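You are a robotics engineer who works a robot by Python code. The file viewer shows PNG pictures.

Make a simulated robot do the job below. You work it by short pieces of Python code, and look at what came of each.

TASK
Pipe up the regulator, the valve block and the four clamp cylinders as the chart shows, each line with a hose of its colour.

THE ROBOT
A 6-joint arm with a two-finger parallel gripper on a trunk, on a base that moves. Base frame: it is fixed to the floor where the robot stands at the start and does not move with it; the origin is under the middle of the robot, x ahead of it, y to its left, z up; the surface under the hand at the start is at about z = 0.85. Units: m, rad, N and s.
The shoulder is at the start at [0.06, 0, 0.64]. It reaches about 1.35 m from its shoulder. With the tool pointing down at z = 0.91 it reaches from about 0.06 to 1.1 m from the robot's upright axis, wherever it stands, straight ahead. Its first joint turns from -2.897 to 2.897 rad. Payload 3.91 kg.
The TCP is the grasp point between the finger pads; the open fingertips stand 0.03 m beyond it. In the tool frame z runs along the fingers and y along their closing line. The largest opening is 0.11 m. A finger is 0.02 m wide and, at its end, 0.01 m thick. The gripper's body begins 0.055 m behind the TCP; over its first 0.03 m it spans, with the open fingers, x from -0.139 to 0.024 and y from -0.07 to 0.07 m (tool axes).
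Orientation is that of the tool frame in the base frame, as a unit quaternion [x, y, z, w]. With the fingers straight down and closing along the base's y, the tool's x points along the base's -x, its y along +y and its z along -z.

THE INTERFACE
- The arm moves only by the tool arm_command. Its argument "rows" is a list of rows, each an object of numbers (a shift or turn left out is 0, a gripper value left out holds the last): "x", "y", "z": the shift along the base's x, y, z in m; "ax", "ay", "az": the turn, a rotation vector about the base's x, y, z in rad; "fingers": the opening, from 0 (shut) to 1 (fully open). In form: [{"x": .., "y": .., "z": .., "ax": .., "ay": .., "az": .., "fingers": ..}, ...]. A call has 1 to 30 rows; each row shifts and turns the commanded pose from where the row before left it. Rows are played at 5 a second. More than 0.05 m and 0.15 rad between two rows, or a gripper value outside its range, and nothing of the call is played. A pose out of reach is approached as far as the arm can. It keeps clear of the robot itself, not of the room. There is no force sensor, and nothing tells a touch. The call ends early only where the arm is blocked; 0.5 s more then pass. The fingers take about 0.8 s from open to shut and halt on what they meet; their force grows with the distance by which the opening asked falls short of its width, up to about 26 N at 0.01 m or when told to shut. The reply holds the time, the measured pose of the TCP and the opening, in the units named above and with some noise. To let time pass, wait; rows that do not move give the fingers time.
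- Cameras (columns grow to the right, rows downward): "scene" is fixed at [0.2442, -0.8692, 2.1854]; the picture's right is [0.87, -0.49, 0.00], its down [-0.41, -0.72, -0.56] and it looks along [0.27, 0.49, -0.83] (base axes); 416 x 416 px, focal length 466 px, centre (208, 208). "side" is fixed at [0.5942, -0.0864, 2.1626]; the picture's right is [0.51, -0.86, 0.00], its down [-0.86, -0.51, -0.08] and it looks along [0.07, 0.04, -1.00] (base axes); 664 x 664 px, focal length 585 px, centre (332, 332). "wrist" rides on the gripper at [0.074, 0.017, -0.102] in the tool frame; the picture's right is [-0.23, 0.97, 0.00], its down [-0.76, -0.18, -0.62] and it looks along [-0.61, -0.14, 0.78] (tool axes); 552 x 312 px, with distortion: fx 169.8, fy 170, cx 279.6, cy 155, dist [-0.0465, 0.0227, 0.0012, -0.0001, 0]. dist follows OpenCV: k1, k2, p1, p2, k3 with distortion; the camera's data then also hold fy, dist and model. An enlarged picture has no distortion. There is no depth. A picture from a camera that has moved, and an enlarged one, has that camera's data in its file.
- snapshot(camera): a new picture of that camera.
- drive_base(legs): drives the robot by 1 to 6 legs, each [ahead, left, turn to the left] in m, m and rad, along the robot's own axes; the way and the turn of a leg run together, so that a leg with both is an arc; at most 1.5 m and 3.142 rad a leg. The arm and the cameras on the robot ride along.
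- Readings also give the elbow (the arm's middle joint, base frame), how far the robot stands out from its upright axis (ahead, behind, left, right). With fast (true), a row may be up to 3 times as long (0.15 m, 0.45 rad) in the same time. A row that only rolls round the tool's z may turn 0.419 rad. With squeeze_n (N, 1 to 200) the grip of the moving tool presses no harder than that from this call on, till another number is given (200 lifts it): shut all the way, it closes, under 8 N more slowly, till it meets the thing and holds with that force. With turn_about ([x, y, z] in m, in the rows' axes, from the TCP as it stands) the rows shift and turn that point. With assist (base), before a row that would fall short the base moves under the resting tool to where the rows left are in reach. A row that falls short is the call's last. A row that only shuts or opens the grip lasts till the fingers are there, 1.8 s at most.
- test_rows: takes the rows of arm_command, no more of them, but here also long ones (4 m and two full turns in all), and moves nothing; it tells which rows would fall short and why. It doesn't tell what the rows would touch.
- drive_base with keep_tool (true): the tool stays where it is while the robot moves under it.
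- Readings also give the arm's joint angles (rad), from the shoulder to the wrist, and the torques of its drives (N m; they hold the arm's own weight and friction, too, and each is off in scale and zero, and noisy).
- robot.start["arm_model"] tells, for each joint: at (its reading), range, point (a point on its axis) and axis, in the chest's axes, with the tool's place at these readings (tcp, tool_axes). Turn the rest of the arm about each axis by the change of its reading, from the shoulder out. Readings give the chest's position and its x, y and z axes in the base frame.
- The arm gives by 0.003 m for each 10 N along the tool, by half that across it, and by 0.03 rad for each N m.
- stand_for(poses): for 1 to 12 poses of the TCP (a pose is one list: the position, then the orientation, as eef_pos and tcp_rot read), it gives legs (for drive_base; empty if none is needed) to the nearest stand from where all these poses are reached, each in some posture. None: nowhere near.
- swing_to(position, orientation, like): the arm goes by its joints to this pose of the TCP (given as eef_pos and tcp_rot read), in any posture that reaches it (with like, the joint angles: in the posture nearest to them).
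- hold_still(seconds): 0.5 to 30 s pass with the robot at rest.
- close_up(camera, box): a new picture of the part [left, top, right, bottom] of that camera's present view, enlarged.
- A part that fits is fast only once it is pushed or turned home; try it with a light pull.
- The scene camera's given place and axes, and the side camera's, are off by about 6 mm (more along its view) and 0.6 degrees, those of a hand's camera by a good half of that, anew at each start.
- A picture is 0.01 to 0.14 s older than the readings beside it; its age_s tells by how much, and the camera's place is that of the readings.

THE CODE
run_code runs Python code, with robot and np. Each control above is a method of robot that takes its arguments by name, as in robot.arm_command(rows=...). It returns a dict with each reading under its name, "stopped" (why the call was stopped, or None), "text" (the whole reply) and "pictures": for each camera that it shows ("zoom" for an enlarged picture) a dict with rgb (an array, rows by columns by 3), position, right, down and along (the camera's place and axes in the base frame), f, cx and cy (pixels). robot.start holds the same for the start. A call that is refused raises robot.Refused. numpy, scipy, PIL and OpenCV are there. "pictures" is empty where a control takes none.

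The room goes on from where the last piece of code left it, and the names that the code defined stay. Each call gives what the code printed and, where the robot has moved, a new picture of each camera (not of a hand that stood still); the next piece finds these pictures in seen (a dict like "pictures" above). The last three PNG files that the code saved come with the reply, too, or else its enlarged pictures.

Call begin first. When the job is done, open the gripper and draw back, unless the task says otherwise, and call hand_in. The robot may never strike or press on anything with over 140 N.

Request:
begin()

```text
The code runs in /workdir/runs/start0.
time: 0.0
eef_pos: [0.4682, 0.3653, 1.2073]
tcp_rot: [-0.001, 1.0, -0.001, 0.0]
grip_width: 0.11
joint angles: [-0.73, -0.033, 0.0, 1.354, 0.0, 1.82, 0.73]
joint torques: [0.1, -18.79, 0.78, -19.57, -0.68, -0.04, 0.11]
elbow: [0.081, 0.0175, 1.2304]
robot x, y, heading: [0.0001, 0.0016, -0.001]
stands out: [0.61, 0.305, 0.435, 0.305]
chest position: [0.0624, 0.0011, 0.64]
chest axes: [[1.0, 0.0, -0.0023], [0.0, 1.0, -0.0012], [0.0023, 0.0012, 1.0]]
at 0 s; pictures: scene, wrist, side
```

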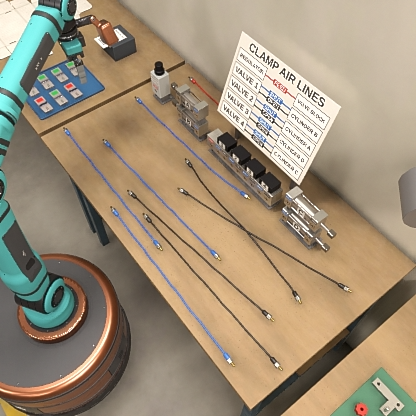

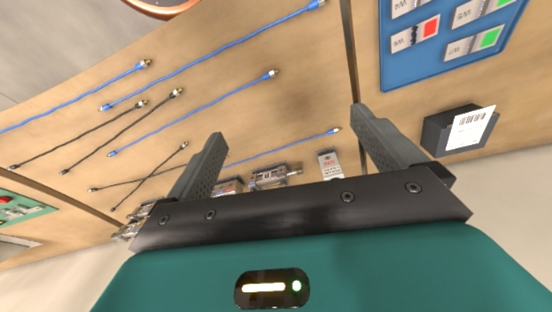

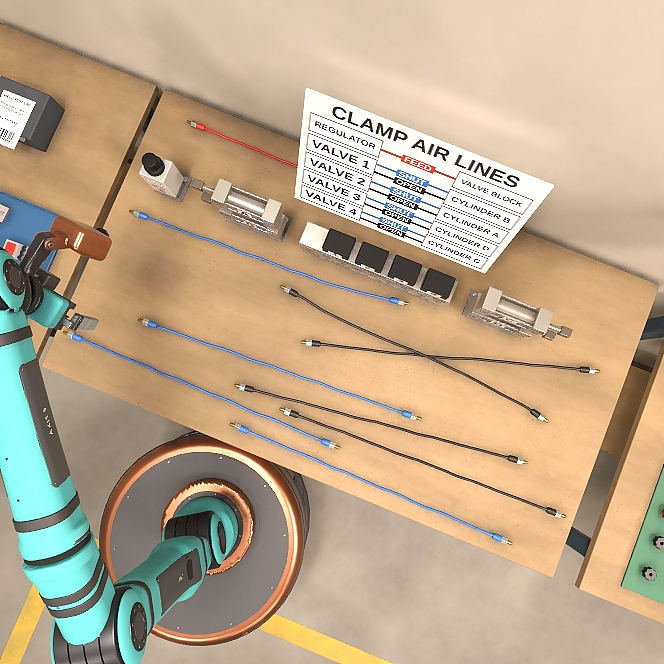

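```python
import json
print(robot.start.keys())
print(robot.start["arm_model"])
for k,p in robot.start['pictures'].items():
    print(k,{a:(b if a!='rgb' else b.shape) for a,b in p.items()})
from PIL import Image
r=robot.close_up(camera='side',box=[280,70,570,290]); Image.fromarray(r['pictures']['zoom']['rgb']).save('a.png'); print(r['text'], r['pictures']['zoom']['rgb'].shape)
r=robot.close_up(camera='scene',box=[140,20,350,230]); Image.fromarray(r['pictures']['zoom']['rgb']).save('b.png')
r=robot.close_up(camera='scene',box=[195,115,295,215]); Image.fromarray(r['pictures']['zoom']['rgb']).save('c.png')
```

```text
dict_keys(['stopped', 'text', 'time', 'eef_pos', 'tcp_rot', 'grip_width', 'joint angles', 'joint torques', 'elbow', 'robot x, y, heading', 'stands out', 'chest position', 'chest axes', 'pictures', 'arm_model'])
{'at': [-0.72972, -0.03386, 0.0, 1.3535, -0.00017, 1.81968, 0.73007], 'range': [[-2.86234, 2.86234], [-1.46608, 2.05949], [0.0, 0.0], [0.03491, 2.56563], [-2.86234, 2.86234], [-2.00713, 2.00713], [-3.00197, 3.00197]], 'point': [[-0.0011, -0.0006, -0.1493], [-0.0015, -0.0008, 0.0007], [-0.0064, -0.005, 0.1784], [0.0167, 0.016, 0.5947], [0.1343, 0.1213, 0.6834], [0.4028, 0.3614, 0.7768], [0.403, 0.3616, 0.7068]], 'axis': [[0.0023, 0.0012, -1.0], [-0.6667, 0.7454, -0.0006], [0.0, 0.0, 0.0], [-0.6667, 0.7454, -0.0006], [0.7214, 0.6455, 0.2509], [-0.6666, 0.7454, -0.0008], [0.004, 0.0026, -1.0]], 'slides': [False, False, False, False, False, False, False], 'tcp': [0.4036, 0.362, 0.5718], 'tool_axes': [[-1.0, 0.0003, -0.004], [0.0003, 1.0, 0.0026], [0.004, 0.0026, -1.0]]}
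scene {'position': array([ 0.2442, -0.8692,  2.1854]), 'right': array([ 0.8705, -0.4922,  0.    ]), 'down': array([-0.4087, -0.7228, -0.5573]), 'along': array([ 0.2743,  0.4851, -0.8303]), 'f': 466.1, 'cx': 208.0, 'cy': 208.0, 'age_s': 0.059, 'rgb': (416, 416, 3)}
wrist {'position': array([0.3948, 0.3834, 1.3098]), 'right': array([ 0.2263,  0.9741, -0.    ]), 'down': array([ 0.7621, -0.1771,  0.6227]), 'along': array([ 0.6066, -0.141 , -0.7824]), 'f': 169.8, 'cx': 279.6, 'cy': 155.0, 'fy': 170.0, 'dist': array([-0.0465,  0.0227,  0.0012, -0.0001,  0.    ]), 'model': 'radial', 'age_s': 0.038, 'rgb': (312, 552, 3)}
side {'position': array([ 0.5942, -0.0864,  2.1626]), 'right': array([ 0.5139, -0.8578,  0.    ]), 'down': array([-0.8552, -0.5123, -0.0789]), 'along': array([ 0.0677,  0.0405, -0.9969]), 'f': 585.1, 'cx': 332.0, 'cy': 332.0, 'age_s': 0.114, 'rgb': (664, 664, 3)}
2.29 times; it has an f, cx and cy of its own (664, 664, 3)
at 0 s; pictures: a.png, b.png, c.png
```

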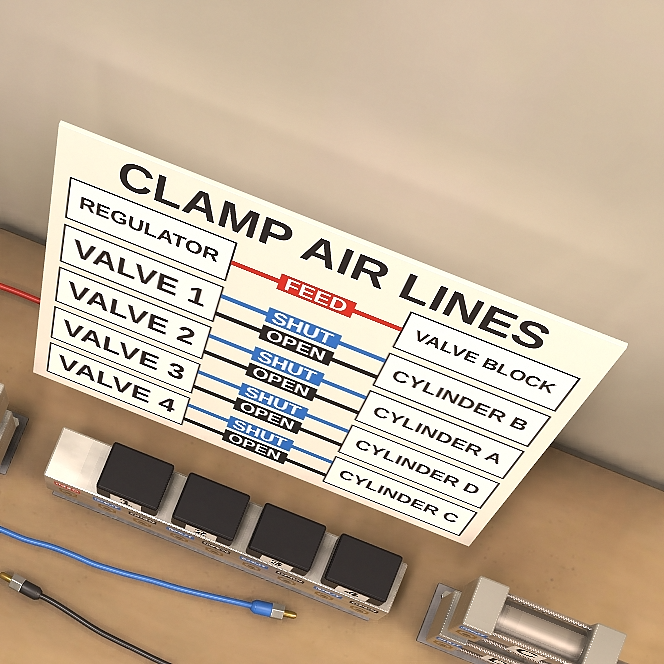

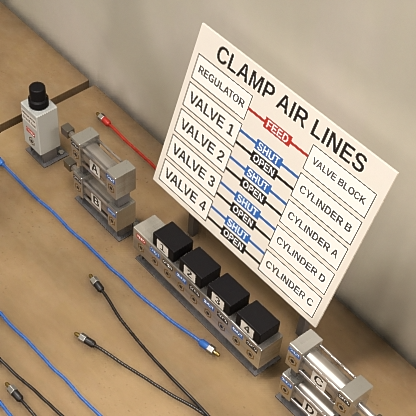

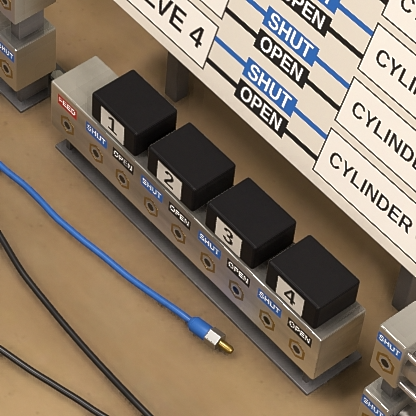

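```python
def cu(cam,box,name=None,scale=None):
    r=robot.close_up(camera=cam,box=[int(b) for b in box]); p=r['pictures']['zoom']
    if name:
        im=Image.fromarray(p['rgb'])
        if scale: im=im.resize((int(im.width*scale),int(im.height*scale)),Image.LANCZOS)
        im.save(name)
    return p
p=cu('scene',[140,55,220,135],'a.png',2)
p=cu('scene',[268,180,343,255],'b.png',2)
p=cu('scene',[200,125,290,215],'c.png',2)
```

```text
at 0 s; pictures: a.png, b.png, c.png
```

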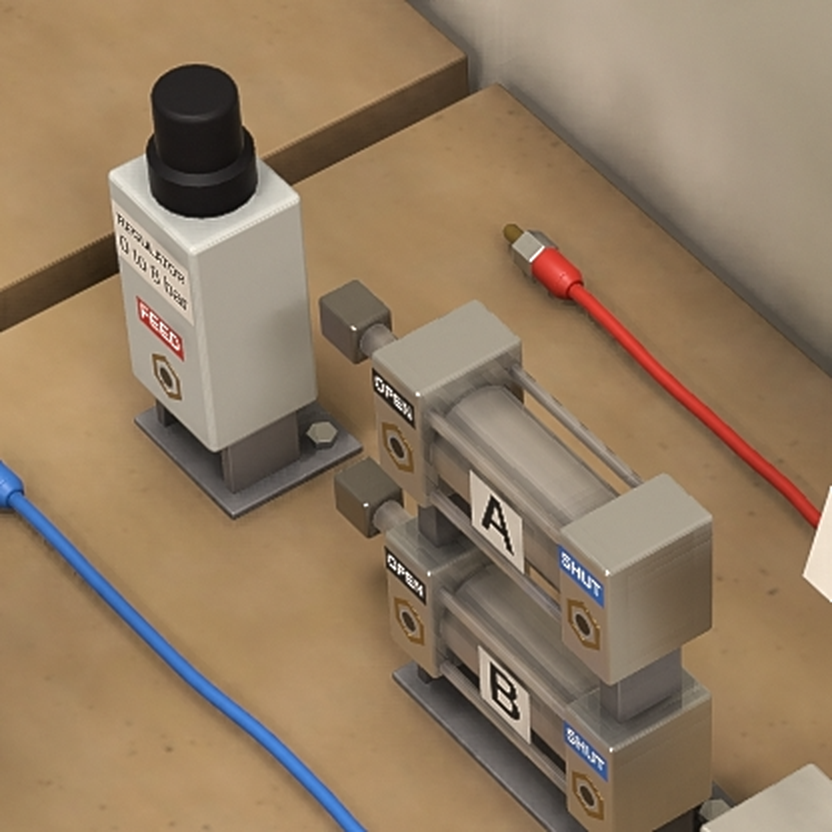

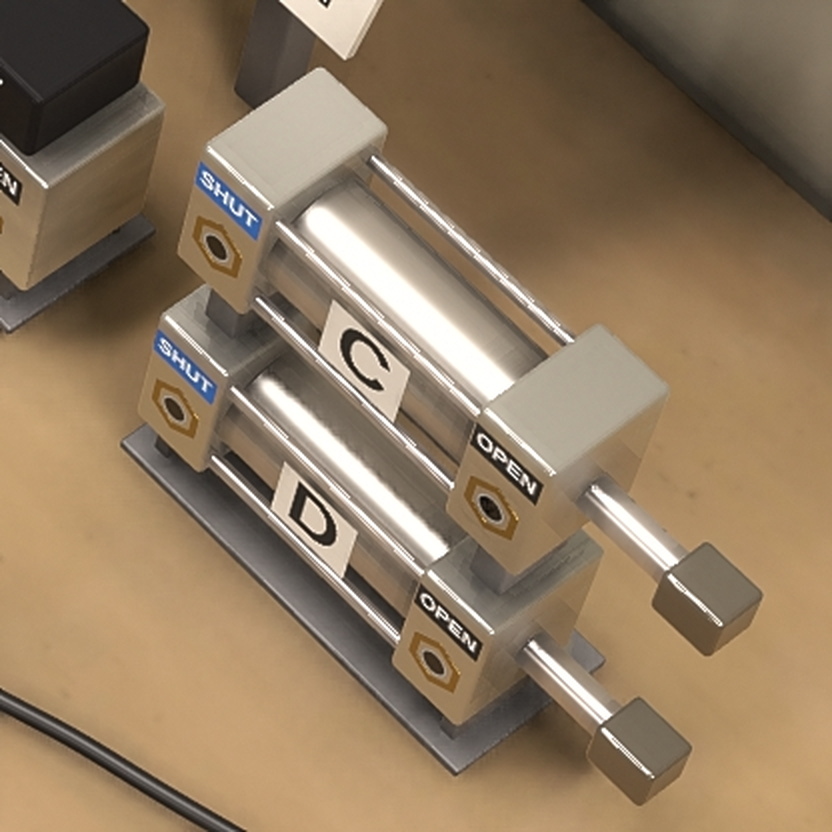

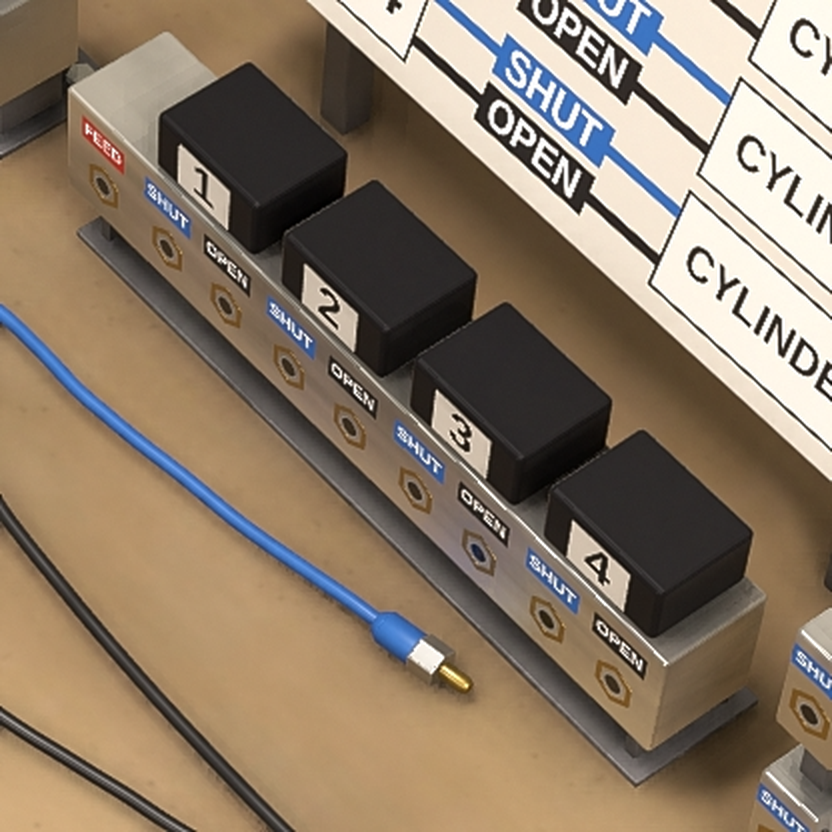

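```python
import cv2, pickle
from scipy.spatial.transform import Rotation as Rot
def ray(p,u,v):
    if 'dist' in p and p.get('dist') is not None and np.any(np.array(p['dist'])!=0):
        K=np.array([[p['f'],0,p['cx']],[0,p.get('fy',p['f']),p['cy']],[0,0,1.]])
        xy=cv2.undistortPoints(np.array([[[u,v]]],float),K,np.array(p['dist'],float))[0,0]
    else:
        xy=[(u-p['cx'])/p['f'],(v-p['cy'])/p.get('fy',p['f'])]
    d=np.array(p['right'])*xy[0]+np.array(p['down'])*xy[1]+np.array(p['along'])
    return np.array(p['position'],float),d/np.linalg.norm(d)
def onz(p,u,v,z):
    o,d=ray(p,u,v); return o+d*(z-o[2])/d[2]
def tri(obs):
    A=np.zeros((3,3));b=np.zeros(3);rs=[]
    for p,u,v in obs:
        o,d=ray(p,u,v);M=np.eye(3)-np.outer(d,d);A+=M;b+=M@o;rs.append((o,M))
    X=np.linalg.solve(A,b)
    return X,[float(np.linalg.norm(M@(X-o))) for o,M in rs]
def proj(p,X):
    X=np.atleast_2d(X)-np.array(p['position'])
    x=X@np.array(p['right']);y=X@np.array(p['down']);z=X@np.array(p['along'])
    x=x/z;y=y/z
    if p.get('dist') is not None and np.any(np.array(p['dist'])!=0):
        k1,k2,p1,p2,k3=p['dist'];r2=x*x+y*y;g=1+k1*r2+k2*r2*r2+k3*r2**3
        x,y=x*g+2*p1*x*y+p2*(r2+2*x*x),y*g+p1*(r2+2*y*y)+2*p2*x*y
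    return np.stack([p['cx']+p['f']*x,p['cy']+p.get('fy',p['f'])*y],1)
np.set_printoptions(precision=4,suppress=True)
pa=cu('side',[120,100,320,300],'a.png',1.5)
pb=cu('side',[270,210,470,410],'b.png',1.5)
pc=cu('side',[430,260,630,460],'c.png',1.5)
print({a:b for a,b in pa.items() if a!='rgb'})
```

```text
{'position': array([ 0.5942, -0.0864,  2.1626]), 'right': array([ 0.5139, -0.8578,  0.    ]), 'down': array([-0.8552, -0.5123, -0.0789]), 'along': array([ 0.0677,  0.0405, -0.9969]), 'f': 1942.4, 'cx': 703.8, 'cy': 770.2, 'age_s': 0.114}
at 0 s; pictures: a.png, b.png, c.png
```

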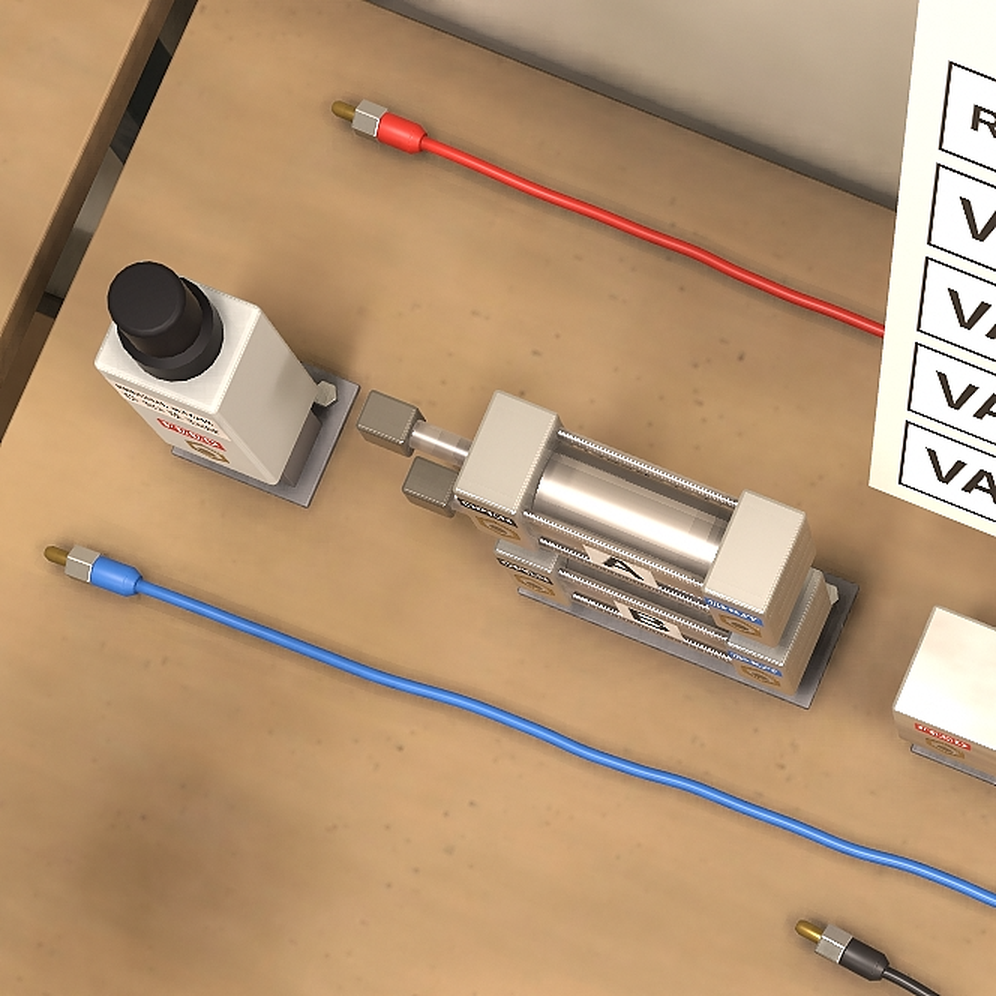

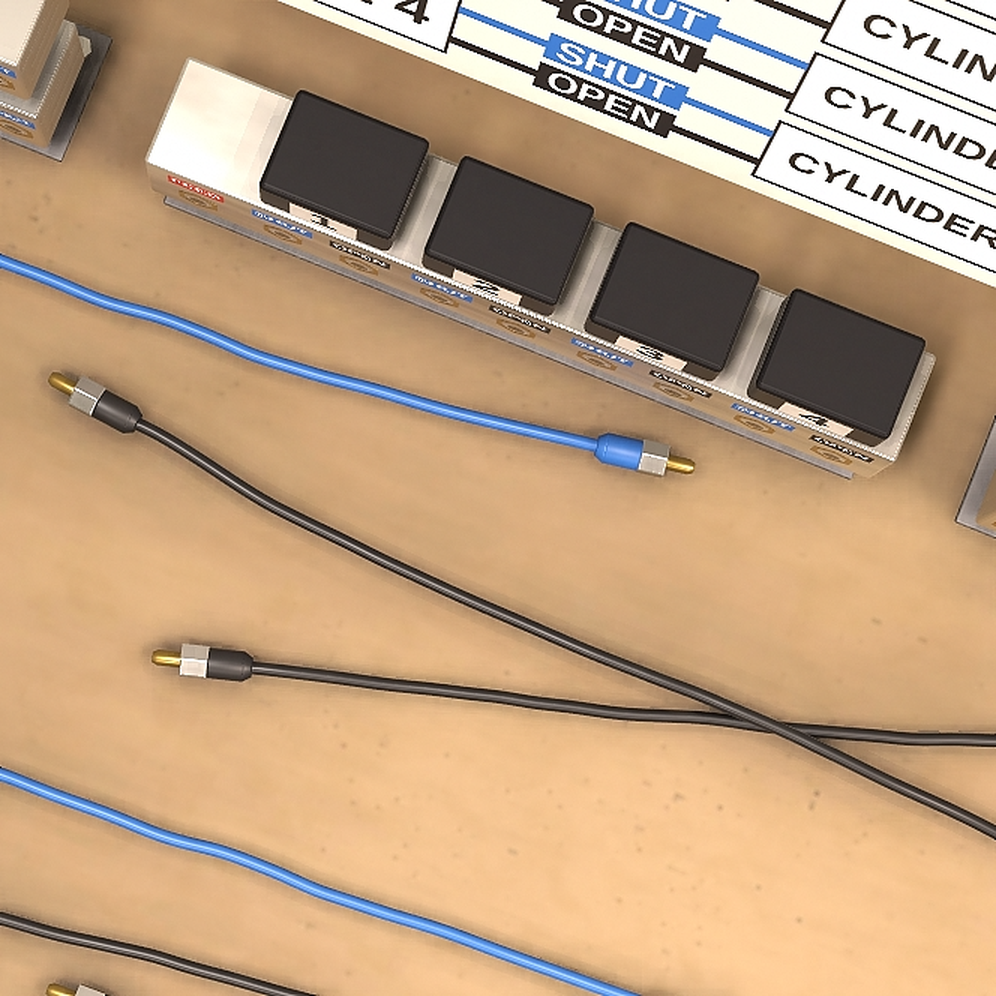

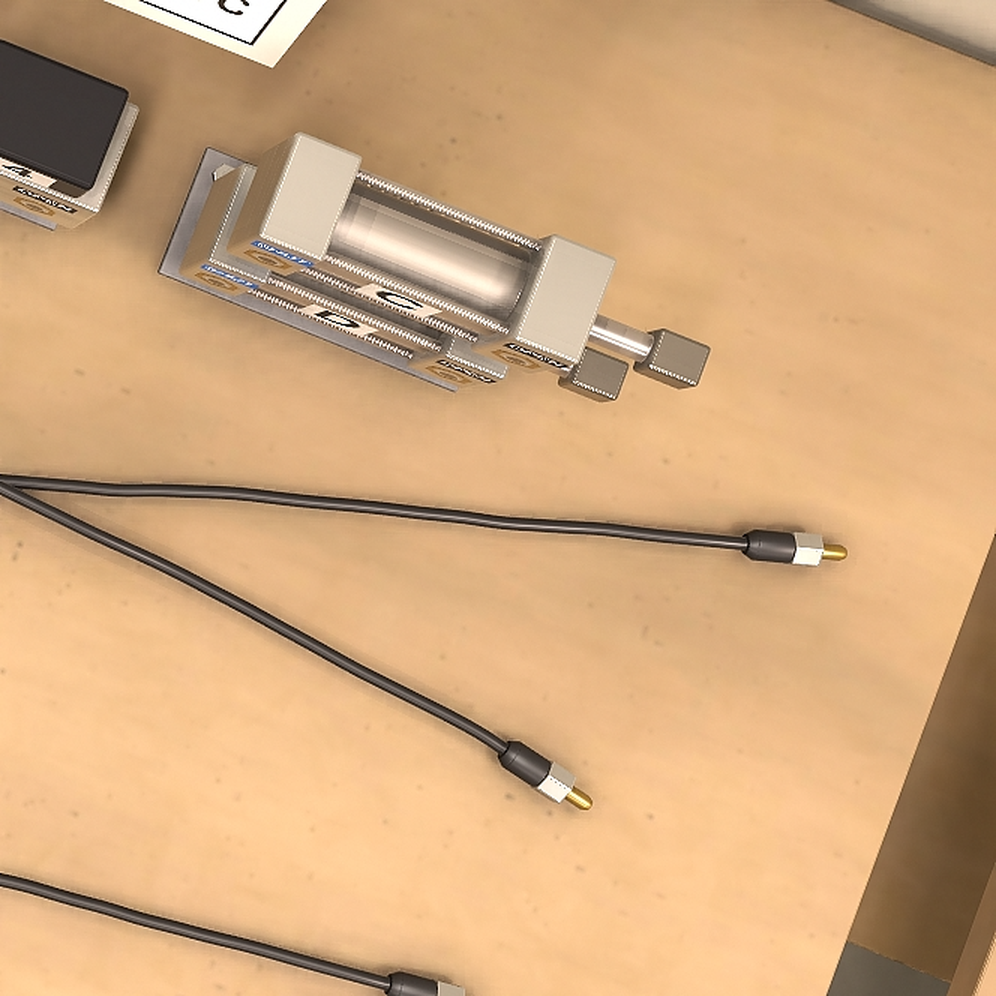

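```python
S=robot.start['pictures']
cu('side',[0,200,160,360],'a.png',1.3)
cu('scene',[10,0,140,130],'b.png',2)
ends={'b1':[(133,212),(408,303)],'b2':[(140,320),(419,418)],'b3':[(65,333),(338,446)],'b4':[(231,425),(511,542)],
'k1':[(281,287),(548,420)],'k2':[(302,342),(599,371)],'k3':[(235,386),(527,462)],'k4':[(281,409),(565,516)]}
for k,(a,b) in ends.items():
    A=onz(S['side'],*a,0.858);B=onz(S['side'],*b,0.858);print(k,A,B,np.linalg.norm(A-B))
print('red',onz(S['side'],188,122,0.858),onz(S['side'],295,164,0.858))
# ports via tri
def sc(box,u,v): # from 832 px zoom of scene
    s=(box[2]-box[0])/832; return (S['scene'],box[0]+u*s,box[1]+v*s)
def sd(box,u,v):
    s=(box[2]-box[0])/996; return (S['side'],box[0]+u*s,box[1]+v*s)
b1=[140,55,220,135];b2=[268,180,343,255];b3=[200,125,290,215]
d1=[120,100,320,300];d2=[270,210,470,410];d3=[430,260,630,460]
obs={'R':(sc(b1,167,377),sd(d1,207,452)),'AO':(sc(b1,397,448),sd(d1,497,529)),'AS':(sc(b1,583,623),sd(d1,740,626)),'BO':(sc(b1,408,621),sd(d1,535,585)),'BS':(sc(b1,587,793),sd(d1,760,676)),
'F':(sc(b3,103,186),sd(d2,198,200)),'1S':(sc(b3,167,248),sd(d2,283,235)),'1O':(sc(b3,226,304),sd(d2,359,266)),'2S':(sc(b3,289,366),sd(d2,440,298)),'2O':(sc(b3,349,426),sd(d2,517,329)),
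'3S':(sc(b3,416,491),sd(d2,598,362)),'3O':(sc(b3,479,552),sd(d2,675,393)),'4S':(sc(b3,547,621),sd(d2,756,425)),'4O':(sc(b3,613,684),sd(d2,832,457)),
'CS':(sc(b2,217,246),sd(d3,268,262)),'CO':(sc(b2,490,507),sd(d3,518,361)),'DS':(sc(b2,176,408),sd(d3,218,282)),'DO':(sc(b2,434,661),sd(d3,451,377))}
P0={}
for k,o in obs.items():
    X,e=tri(o);P0[k]=X;print(k,X,np.round(e,4))
print('redtip',tri([sc(b1,510,230),sd(d1,334,108)]))
print('bluetip',tri([sc(b3,470,686),sd(d2,693,466)]))
print('chart corners')
for a,b in [((241,31),(306,88)),((340,101),(554,185)),((217,109),(295,197)),((296,186),(486,273))]:
    print(tri([(S['scene'],*a),(S['side'],*b)]))
for uv in [(45,367),(555,577),(658,283),(168,92)]: print('table',onz(S['side'],*uv,0.85))
```

```text
b1 [0.6851 0.4953 0.858 ] [ 0.8265 -0.1462  0.858 ] 0.656970505504775
b2 [0.4849 0.3494 0.858 ] [ 0.618  -0.2964  0.858 ] 0.6594209635068067
b3 [0.374  0.4776 0.858 ] [ 0.4735 -0.1742  0.858 ] 0.659370341544182
b4 [0.3914 0.0521 0.858 ] [ 0.4898 -0.6028  0.858 ] 0.6622157409475883
k1 [0.711  0.1173 0.858 ] [ 0.7608 -0.5432  0.858 ] 0.6623351210150246
k2 [0.6291 0.0126 0.858 ] [ 0.9134 -0.5877  0.858 ] 0.6641786881235088
k3 [0.4689 0.0895 0.858 ] [ 0.6572 -0.5484  0.858 ] 0.6650948902743535
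k4 [ 0.4781 -0.0244  0.858 ] [ 0.5985 -0.6766  0.858 ] 0.6631779286833727
red [0.9285 0.5002 0.858 ] [0.9702 0.2374 0.858 ]
R [0.7495 0.4321 0.9385] [0.0005 0.0005]
AO [0.7733 0.2836 1.0125] [0.0005 0.0005]
AS [0.7898 0.1794 1.011 ] [0.0007 0.0007]
BO [0.7732 0.2833 0.9301] [0.001 0.001]
BS [0.7896 0.1796 0.9283] [0.0007 0.0007]
F [0.8035 0.0953 0.9278] [0.0009 0.0009]
1S [0.8093 0.0561 0.9277] [0.0009 0.0009]
1O [0.8146 0.0211 0.9276] [0.0007 0.0007]
2S [ 0.8206 -0.0156  0.9263] [0.0009 0.0009]
2O [ 0.8259 -0.0507  0.9255] [0.0012 0.0012]
3S [ 0.8319 -0.0879  0.9241] [0.001 0.001]
3O [ 0.8372 -0.1229  0.924 ] [0.0011 0.0011]
4S [ 0.8434 -0.1598  0.9213] [0.0014 0.0014]
4O [ 0.8484 -0.1948  0.9215] [0.0011 0.0011]
CS [ 0.8614 -0.279   1.    ] [0.001 0.001]
CO [ 0.8781 -0.3848  0.998 ] [0.0017 0.0017]
DS [ 0.862  -0.2787  0.916 ] [0.0013 0.0013]
DO [ 0.8776 -0.3847  0.9154] [0.0017 0.0017]
redtip (array([0.9187, 0.4838, 0.8983]), [0.0011102732260519445, 0.00111027322605183])
bluetip (array([ 0.8217, -0.1476,  0.8803]), [0.0011627141829877146, 0.0011627141829875015])
chart corners
(array([0.9557, 0.1783, 1.2911]), [0.0014608049326333913, 0.0014608049326332567])
(array([ 1.0168, -0.2248,  1.3008]), [0.0012979712084386684, 0.0012979712084387105])
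(array([0.8655, 0.1633, 1.0167]), [0.0009706568984720567, 0.0009706568984719888])
(array([ 0.928 , -0.2409,  0.9978]), [0.007011513599500625, 0.007011513599500578])
table [0.2855 0.4779 0.85  ]
table [ 0.4737 -0.7248  0.85  ]
table [ 1.1584 -0.6093  0.85  ]
table [0.9677 0.5819 0.85  ]
at 0 s; pictures: a.png, b.png
```

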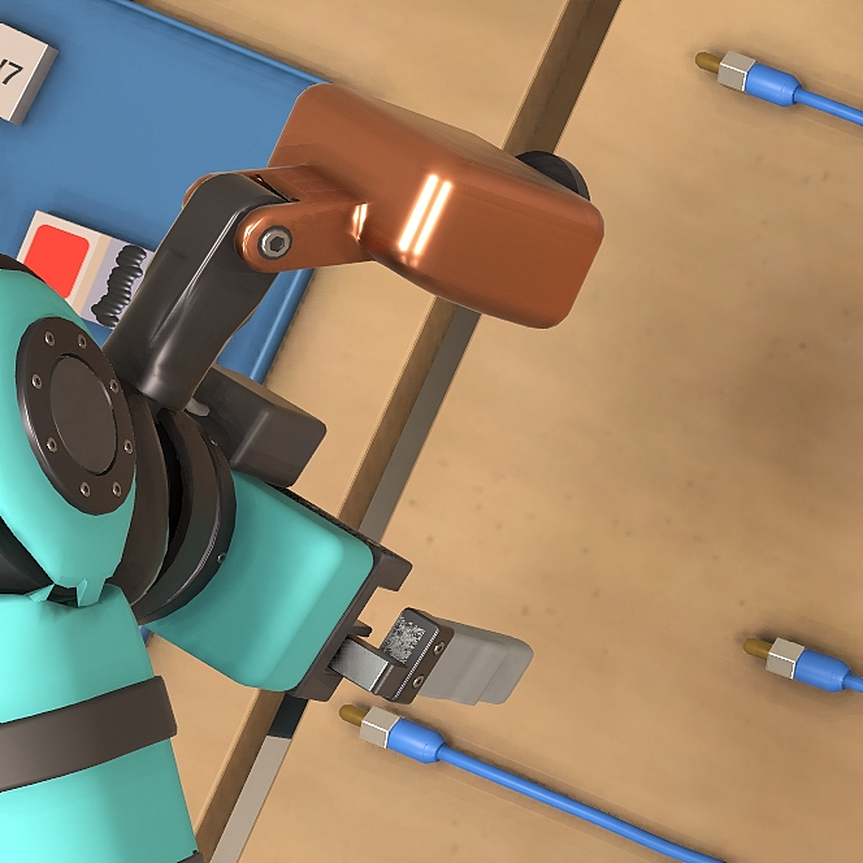

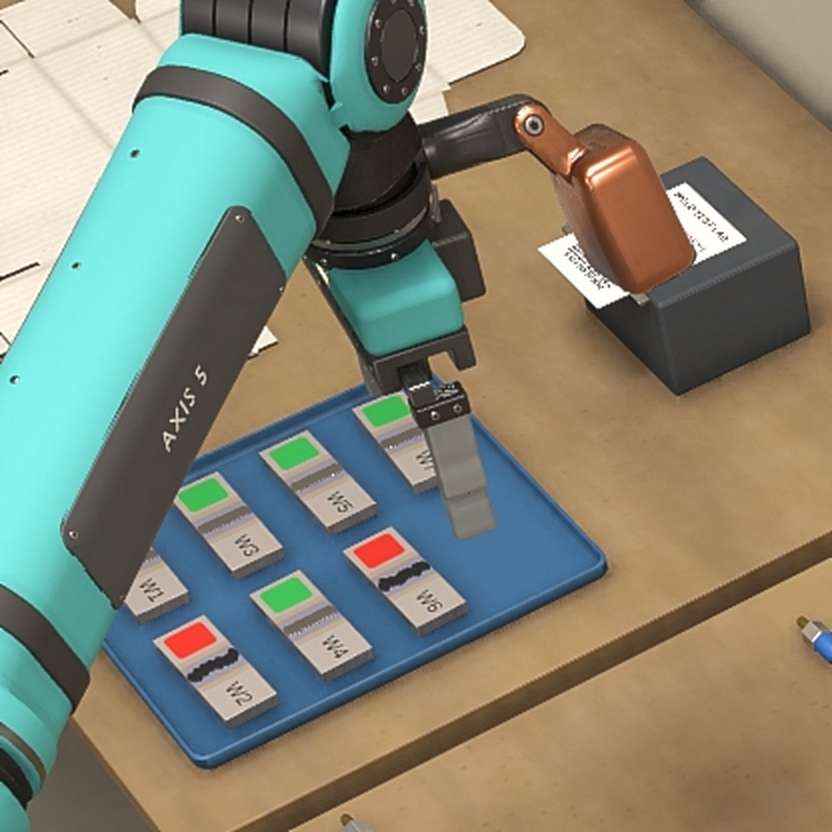

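```python
import time,datetime
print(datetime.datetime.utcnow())
rs=[robot.hold_still(seconds=0.5) for i in range(6)]
for r in rs: print(r['time'],r['eef_pos'],r['tcp_rot'],r['grip_width'],r['joint angles'],r['robot x, y, heading'],r['chest position'])
print(rs[-1]['text'])
r=robot.snapshot(camera='wrist'); print(r.keys(), r['text'])
r=robot.close_up(camera='wrist',box=[200,100,400,220]); print(r.keys(), r['text'], r['pictures']['zoom']['rgb'].shape,{a:b for a,b in r['pictures']['zoom'].items() if a!='rgb'})
Image.fromarray(r['pictures']['zoom']['rgb']).save('a.png')
cu('scene',[0,150,200,416],'b.png',2)
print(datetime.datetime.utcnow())
```

```text
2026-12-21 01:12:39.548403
0.5 [0.4685, 0.3648, 1.207] [-0.001, 1.0, -0.001, -0.001] 0.11 [-0.73, -0.033, 0.0, 1.354, 0.0, 1.82, 0.73] [0.0001, 0.0016, -0.001] [0.0624, 0.0011, 0.64]
1.0 [0.4684, 0.3656, 1.2076] [-0.001, 1.0, -0.002, -0.001] 0.11 [-0.73, -0.033, 0.0, 1.351, 0.0, 1.822, 0.73] [0.0001, 0.0016, -0.001] [0.0624, 0.0011, 0.64]
1.5 [0.4684, 0.3656, 1.2076] [-0.001, 1.0, -0.001, -0.001] 0.11 [-0.73, -0.033, 0.0, 1.351, 0.0, 1.822, 0.73] [0.0001, 0.0016, -0.001] [0.0624, 0.0011, 0.64]
2.0 [0.4684, 0.3656, 1.2076] [-0.001, 1.0, -0.001, -0.001] 0.11 [-0.73, -0.033, 0.0, 1.351, 0.0, 1.822, 0.73] [0.0001, 0.0016, -0.001] [0.0624, 0.0011, 0.64]
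2.5 [0.4684, 0.3656, 1.2076] [-0.001, 1.0, -0.001, -0.001] 0.11 [-0.73, -0.033, 0.0, 1.351, 0.0, 1.822, 0.73] [0.0001, 0.0016, -0.001] [0.0624, 0.0011, 0.64]
3.1 [0.4684, 0.3656, 1.2076] [-0.001, 1.0, -0.001, -0.001] 0.11 [-0.73, -0.033, 0.0, 1.351, 0.0, 1.822, 0.73] [0.0001, 0.0016, -0.001] [0.0624, 0.0011, 0.64]
time: 3.1
eef_pos: [0.4684, 0.3656, 1.2076]
tcp_rot: [-0.001, 1.0, -0.001, -0.001]
grip_width: 0.11
joint angles: [-0.73, -0.033, 0.0, 1.351, 0.0, 1.822, 0.73]
joint torques: [0.16, -18.96, 0.78, -19.61, -0.74, -0.08, 0.12]
elbow: [0.0835, 0.0195, 1.2313]
robot x, y, heading: [0.0001, 0.0016, -0.001]
stands out: [0.61, 0.305, 0.435, 0.305]
chest position: [0.0624, 0.0011, 0.64]
chest axes: [[1.0, 0.0, -0.0023], [0.0, 1.0, -0.0012], [0.0023, 0.0012, 1.0]]
dict_keys(['stopped', 'text', 'taken', 'pictures']) taken
dict_keys(['stopped', 'text', '2.57 times; it has an f, cx and cy of its own', 'pictures']) 2.57 times; it has an f, cx and cy of its own (315, 552, 3) {'position': array([0.3951, 0.3838, 1.3101]), 'right': array([ 0.2264,  0.9741, -0.0012]), 'down': array([ 0.7627, -0.1765,  0.6222]), 'along': array([ 0.6058, -0.1418, -0.7829]), 'f': 436.3, 'cx': 221.4, 'cy': 144.4, 'age_s': 0.042}
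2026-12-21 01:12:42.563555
at 3 s; pictures: scene, wrist, side, a.png, b.png
```

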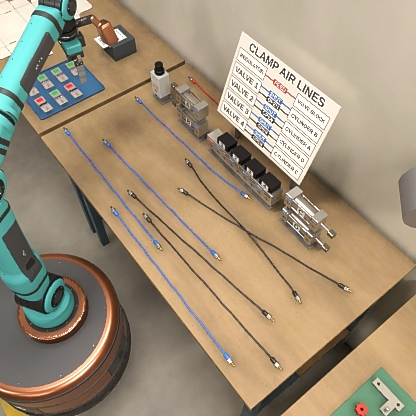

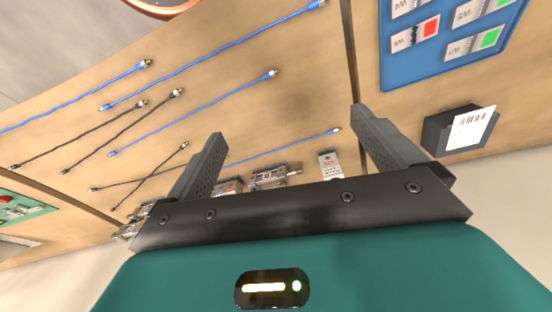

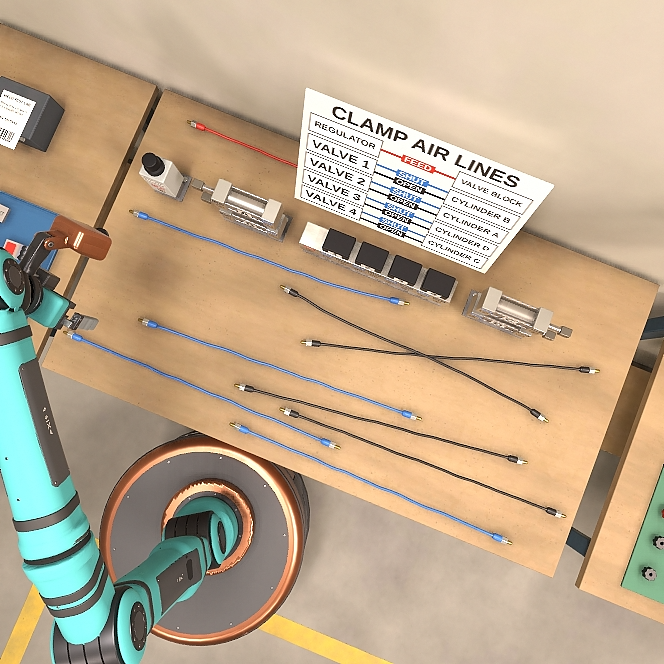

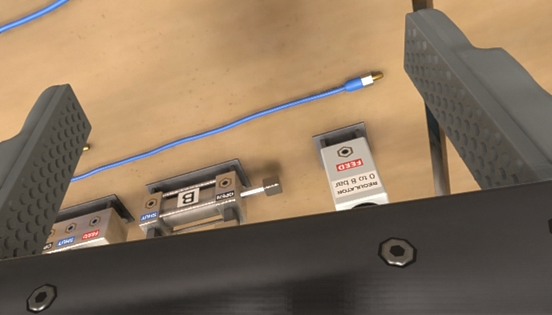

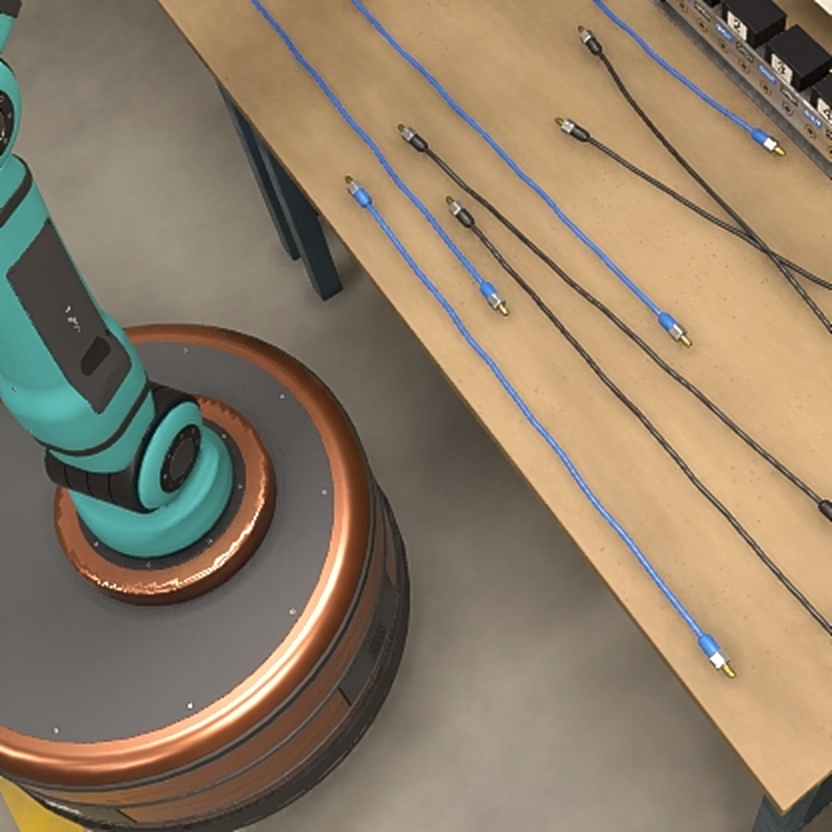

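```python
from scipy.optimize import least_squares
AM=robot.start['arm_model']
st=rs[-1]
def upd(r):
    global st
    if 'eef_pos' in r: st=r
    return r
def pose():
    return np.array(st['eef_pos'],float),Rot.from_quat(st['tcp_rot']).as_matrix()
def fk(q,chest=None):
    cp=np.array(st['chest position']);CA=np.array(st['chest axes']).T
    R=np.eye(3);t=np.zeros(3);pts=[]
    for i in range(7):
        a=np.array(AM['axis'][i],float);p=np.array(AM['point'][i],float)
        pts.append(cp+CA@(R@p+t))
        if np.linalg.norm(a)<.5: continue
        Ri=Rot.from_rotvec(a/np.linalg.norm(a)*(q[i]-AM['at'][i])).as_matrix()
        t=t+R@(p-Ri@p);R=R@Ri
    return cp+CA@(R@np.array(AM['tcp'])+t),CA@R@np.array(AM['tool_axes']).T,np.array(pts)
IDX=[0,1,3,4,5,6]
def ik(p,R,q0=None):
    q0=np.array(st['joint angles'] if q0 is None else q0,float)
    def f(x):
        q=np.zeros(7);q[IDX]=x;a,B,_=fk(q)
        return np.r_[a-p,0.3*Rot.from_matrix(B@R.T).as_rotvec()]
    s=least_squares(f,q0[IDX]);q=np.zeros(7);q[IDX]=s.x
    return q,np.linalg.norm(s.fun)
LO=np.array([r[0] for r in AM['range']]);HI=np.array([r[1] for r in AM['range']])
def margin(q): return np.min(np.minimum(q-LO,HI-q)[IDX])
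def Rt(psi,th,roll=0):
    psi=np.radians(psi);th=np.radians(th)
    f=np.array([np.cos(psi),np.sin(psi),0]);l=np.array([-np.sin(psi),np.cos(psi),0]);up=np.array([0,0,1.])
    z=np.sin(th)*f-np.cos(th)*up;x=np.cross(l,z)
    R=np.stack([x,l,z],1)
    if roll: R=Rot.from_rotvec(f*np.radians(roll)).as_matrix()@R
    return R
def mkrows(p0,R0,p1,R1,step=0.04,rstep=0.12,fingers=None):
    dv=Rot.from_matrix(R1@R0.T).as_rotvec();dp=np.array(p1)-p0
    n=max(1,int(np.ceil(max(np.linalg.norm(dp)/step,np.linalg.norm(dv)/rstep))))
    row=dict(x=dp[0]/n,y=dp[1]/n,z=dp[2]/n,ax=dv[0]/n,ay=dv[1]/n,az=dv[2]/n)
    row={k:float(v) for k,v in row.items()}
    if fingers is not None: row['fingers']=float(fingers)
    return [dict(row) for i in range(n)]
def play(rows,**kw):
    for i in range(0,len(rows),30):
        r=upd(robot.arm_command(rows=rows[i:i+30],**kw))
        if r['stopped']:
            print('STOPPED',r['stopped'],r['text'][:600]); raise RuntimeError('stopped')
    return r
def goto(p,R=None,step=0.04,rstep=0.12,fingers=None,fix=0,**kw):
    p0,R0=pose()
    if R is None: R=R0
    r=play(mkrows(p0,R0,p,R,step,rstep,fingers),**kw)
    for i in range(fix):
        p0,R0=pose()
        if np.linalg.norm(p0-p)<0.0003 and Rot.from_matrix(R@R0.T).magnitude()<0.004: break
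        r=play(mkrows(p0,R0,p,R))
    return r
def err(p,R):
    p0,R0=pose();return (p0-p)*1000,np.degrees(Rot.from_matrix(R0@R.T).as_rotvec())
print(fk(st['joint angles'])[:2],pose())
PSI=8.9
for nm,p,R in [('look',[0.6,0.0,1.15],Rt(PSI,40)),('red',[0.92,0.46,0.9],Rt(100,40)),('red0',[0.92,0.46,0.9],Rt(100,0)),('b3L',[0.374,0.45,0.9],Rt(100,40)),('b4L',[0.39,0.03,0.9],Rt(100,40)),('b4R',[0.49,-0.58,0.9],Rt(-80,40)),('k2R',[0.91,-0.57,0.9],Rt(-70,40)),('b3R',[0.47,-0.15,0.9],Rt(-80,40)),('DO',[0.85,-0.38,0.93],Rt(PSI,40)),('R',[0.72,0.43,0.93],Rt(PSI,40))]:
    q,e=ik(np.array(p),R);print(nm,q,e,margin(q),fk(q)[2][3])
r=goto(np.array([0.6,0.0,1.15]),Rt(PSI,40));print(r['text']);print(err(np.array([0.6,0.0,1.15]),Rt(PSI,40)))
```

```text
(array([0.4672, 0.364 , 1.2113]), array([[-1.    , -0.0001,  0.0011],
       [-0.0001,  1.    ,  0.0011],
       [-0.0011,  0.0011, -1.    ]])) (array([0.4684, 0.3656, 1.2076]), array([[-1.   , -0.002, -0.002],
       [-0.002,  1.   , -0.002],
       [ 0.002, -0.002, -1.   ]]))
look [ 0.0508 -0.3033  0.      1.7996  0.1608  0.9637 -0.2511] 4.820044941691177e-10 0.7660042350323235 [-0.0717  0.0071  1.2202]
red [-0.3579  0.6451  0.      1.0636  0.705   1.3475 -1.5195] 1.216162264005874e-10 0.6596428347069054 [0.4294 0.1381 1.0864]
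red0 [-0.4912  0.7249  0.      0.8365 -0.0001  1.5801 -1.254 ] 7.583167541170522e-09 0.42707441028692616 [0.438  0.2021 1.0536]
b3L [-0.7607 -0.1729  0.      2.1534  0.7621  0.8875 -1.3988] 6.0304229447629335e-09 0.4122704048574417 [ 0.0201 -0.0385  1.2325]
b4L [ 0.2772 -0.3512  0.      2.2947  0.6167  1.5531 -2.1478] 6.403036457975172e-10 0.2709096713117014 [-0.0934  0.0443  1.2132]
b4R [ 0.8373  0.0657  0.      1.9082 -0.6071  0.6405  0.9551] 6.813767034952672e-13 0.6574186945379534 [ 0.118  -0.0629  1.2291]
k2R [ 0.507   0.5992  0.      1.1416 -0.5595  0.9171  0.9507] 1.5200498597800653e-08 1.090069797818276 [ 0.3866 -0.1805  1.104 ]
b3R [ 0.0533 -0.3122  0.      2.2668 -0.7623  1.1357  1.6597] 3.2378606706378476e-11 0.2987883147814343 [-0.0768  0.0077  1.219 ]
DO [ 0.5466  0.322   0.      1.5186  0.5993  0.8267 -1.008 ] 7.88332313967239e-12 1.0470534391960977 [ 0.2587 -0.12    1.1883]
R [-0.6585  0.1525  0.      1.7463 -0.5182  0.6763  0.8176] 3.2643574319529697e-09 0.8193287846208708 [0.1683 0.0835 1.2195]
time: 6.3
eef_pos: [0.6002, -0.0036, 1.1498]
tcp_rot: [-0.073, 0.936, 0.029, 0.342]
grip_width: 0.11
joint angles: [0.061, -0.305, 0.0, 1.798, 0.175, 0.965, -0.262]
joint torques: [0.55, -5.62, 0.85, -21.53, -0.31, -0.87, 0.06]
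elbow: [-0.0738, 0.0106, 1.2211]
joints allow a turn about the tool's z of: [3.142, -2.618]
robot x, y, heading: [0.0001, 0.0016, -0.001]
stands out: [0.677, 0.305, 0.305, 0.305]
chest position: [0.0613, -0.0006, 0.6398]
chest axes: [[1.0, -0.0001, -0.0016], [0.0001, 1.0, 0.0], [0.0016, 0.0, 1.0]]
(array([ 0.2, -3.6, -0.2]), array([ 0.2721, -0.1219,  0.1101]))
at 6 s; pictures: scene, wrist, side
```

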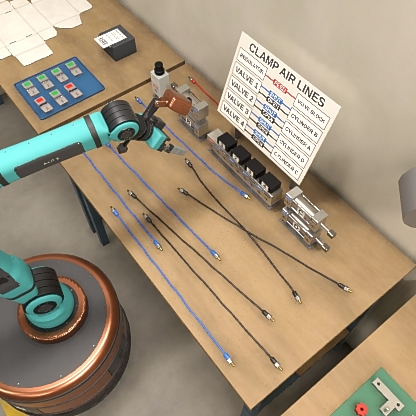

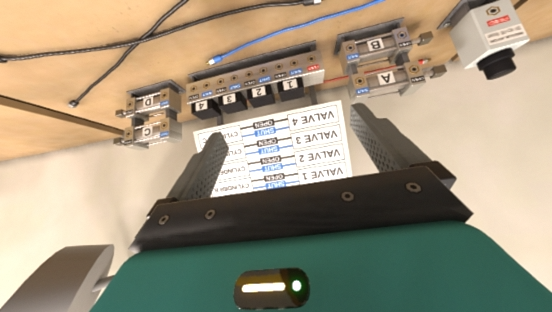

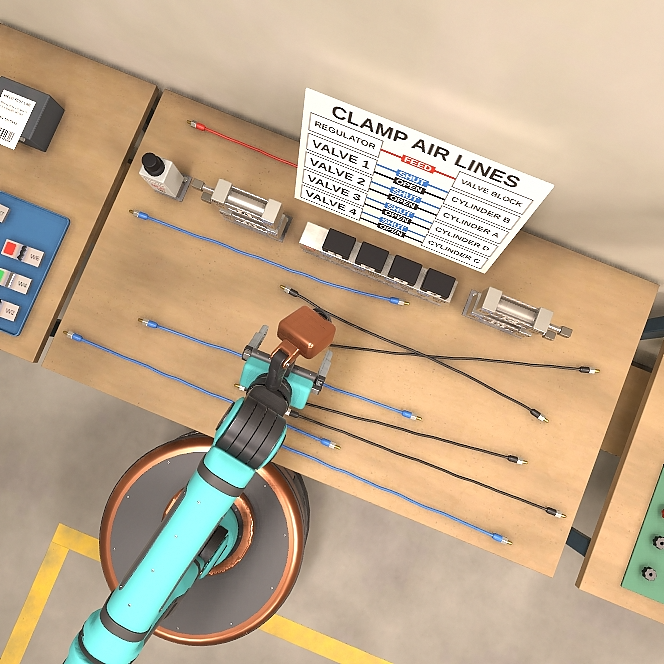

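```python
T=np.array([0.6,0.0,1.15]);R=Rt(PSI,40)
for i in range(2):
    upd(robot.hold_still(seconds=0.5));print(err(T,R))
play([dict(x=0.0)]);print('zero row',err(T,R))
for i in range(3):
    goto(T,R);print('fix',err(T,R),st['time'])
cu('scene',[90,80,210,200],'a.png',2)
# profile: tool z along +x, tool y vertical
Rp=np.array([[0,1,0],[0,0,1],[1,0,0]],float).T  # x_tool=+y, y_tool=+z, z_tool=+x
Rp=Rot.from_euler('y',0).as_matrix()@Rp
print(ik(np.array([0.68,-0.1,1.3]),Rp))
```

```text
(array([ 0.2, -3.6, -0.2]), array([ 0.2721, -0.1219,  0.1101]))
(array([ 0.2, -3.6, -0.2]), array([ 0.2721, -0.1219,  0.1101]))
zero row (array([ 0.2, -3.6, -0.2]), array([ 0.2721, -0.1219,  0.1101]))
fix (array([0.3, 1.9, 2.4]), array([-0.1885,  0.2449, -0.0538])) 8.1
fix (array([ 0.5, -1.5, -1.6]), array([ 0.1923,  0.0193, -0.0417])) 8.7
fix (array([0.2, 2.1, 0.8]), array([ 0.1923,  0.0193, -0.0417])) 9.4
(array([ 0.2312, -0.2757,  0.    ,  1.7913,  1.3376,  0.2377,  0.2384]), np.float64(1.2269009957940295e-10))
at 9 s; pictures: scene, wrist, side, a.png
```

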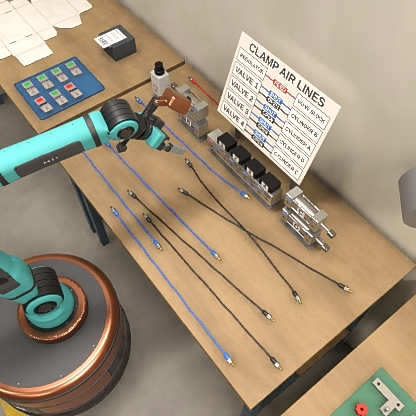

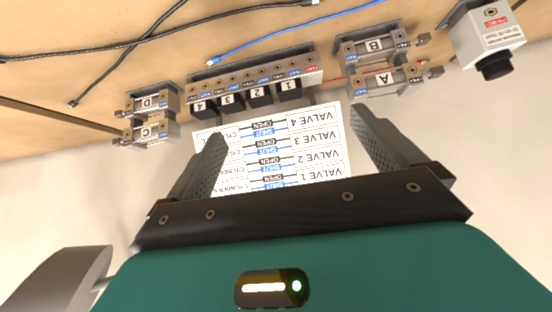

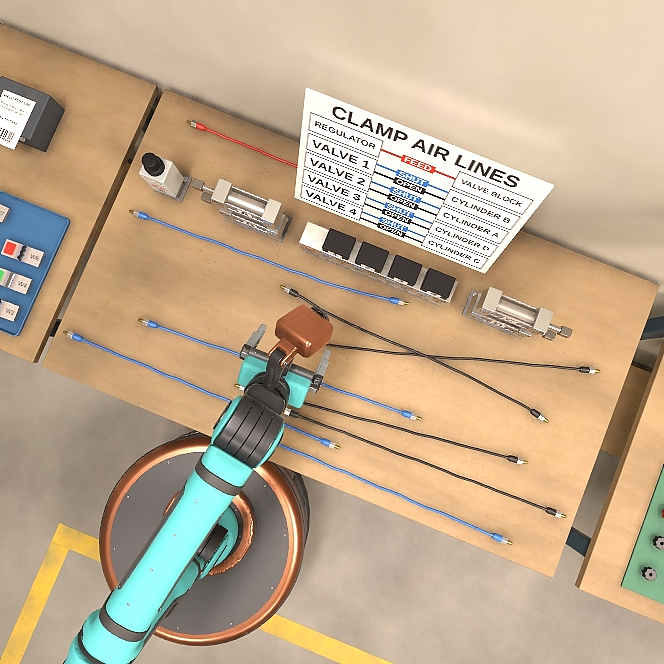

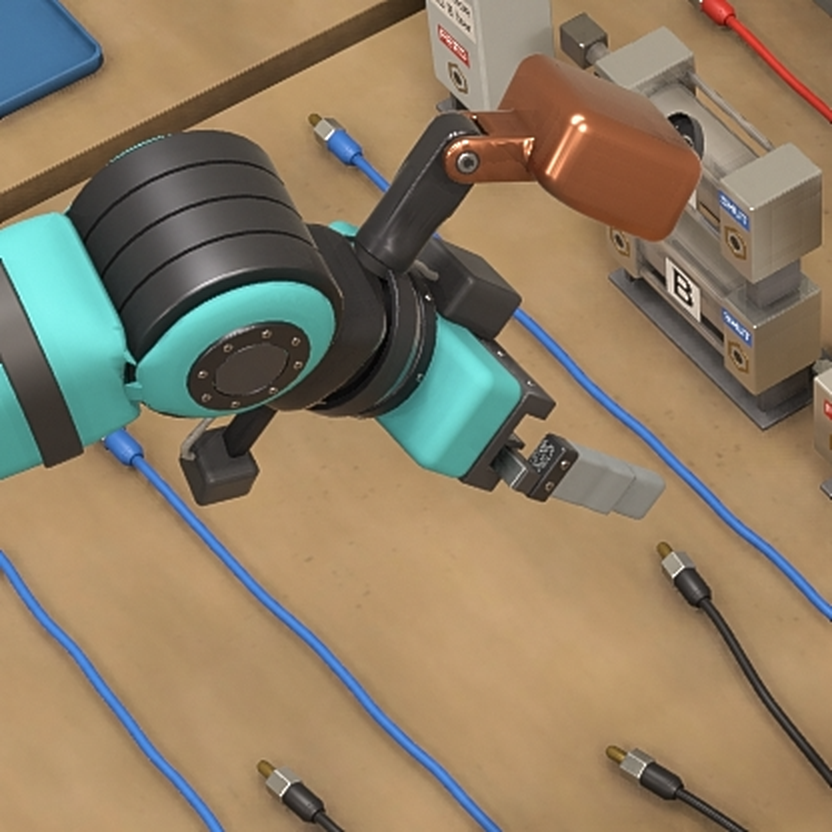

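```python
# tool z along +x & a bit right, tool y up
Rp=Rot.from_euler('z',-30,degrees=True).as_matrix()@np.array([[0,1,0],[0,0,1],[1,0,0]],float).T
Tp=np.array([0.66,-0.12,1.3])
p0,R0=pose()
q=st['joint angles']
for s in np.linspace(0,1,8):
    Rs=Rot.from_rotvec(Rot.from_matrix(Rp@R0.T).as_rotvec()*s).as_matrix()@R0
    q,e=ik(p0+(Tp-p0)*s,Rs,q);print(q,round(e,4))
goto(Tp,Rp,fingers=0.15)
print(st['text'])
p,R=pose()
c=proj(S['side'],p-0.1*R[:,2])[0]
z=cu('side',[c[0]-120,c[1]-120,c[0]+120,c[1]+120])
im=cv2.resize(z['rgb'],None,fx=1.5,fy=1.5,interpolation=cv2.INTER_CUBIC)
for x in np.arange(-0.16,0.121,0.02):
    for zz in np.arange(-0.22,0.041,0.02):
        u=proj(z,p+R@np.array([x,0,zz]))[0]*1.5
        cv2.circle(im,(int(u[0]),int(u[1])),4 if abs(x)<1e-6 and abs(zz)<1e-6 else 2,(255,0,0) if abs(x)<1e-6 or abs(zz)<1e-6 else (255,255,0),-1)
Image.fromarray(im).save('a.png')
```

```text
[ 0.0405 -0.3004  0.      1.7961  0.1542  0.9636 -0.2372] 0.0
[ 0.0969 -0.3255  0.      1.8214  0.271   0.8113 -0.1087] 0.0
[ 0.1324 -0.3451  0.      1.8479  0.3568  0.6458  0.0478] 0.0
[ 0.1447 -0.357   0.      1.87    0.3752  0.4687  0.2675] 0.0
[ 0.1348 -0.3585  0.      1.8814  0.2079  0.293   0.6681] 0.0
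[ 0.1077 -0.3472  0.      1.8762 -0.5259  0.1935  1.6307] 0.0
[ 0.0719 -0.3216  0.      1.8491 -1.2761  0.2983  2.6067] 0.0
[ 0.0363 -0.2817  0.      1.7963 -1.4653  0.4903  3.0208] 0.0
time: 13.6
eef_pos: [0.659, -0.1211, 1.2988]
tcp_rot: [0.614, 0.351, 0.353, 0.612]
grip_width: 0.0168
joint angles: [0.042, -0.288, 0.0, 1.798, -1.454, 0.489, 3.012]
joint torques: [0.09, -6.26, 0.69, -21.93, -1.4, -0.19, -0.04]
elbow: [-0.0671, 0.0035, 1.2224]
joints allow a turn about the tool's z of: [0.0, -5.934]
robot x, y, heading: [0.0001, 0.0016, -0.001]
stands out: [0.69, 0.305, 0.305, 0.305]
chest position: [0.0613, -0.0007, 0.6398]
chest axes: [[1.0, 0.0, -0.0017], [0.0, 1.0, 0.0001], [0.0017, -0.0001, 1.0]]
at 14 s; pictures: scene, wrist, side, a.png
```

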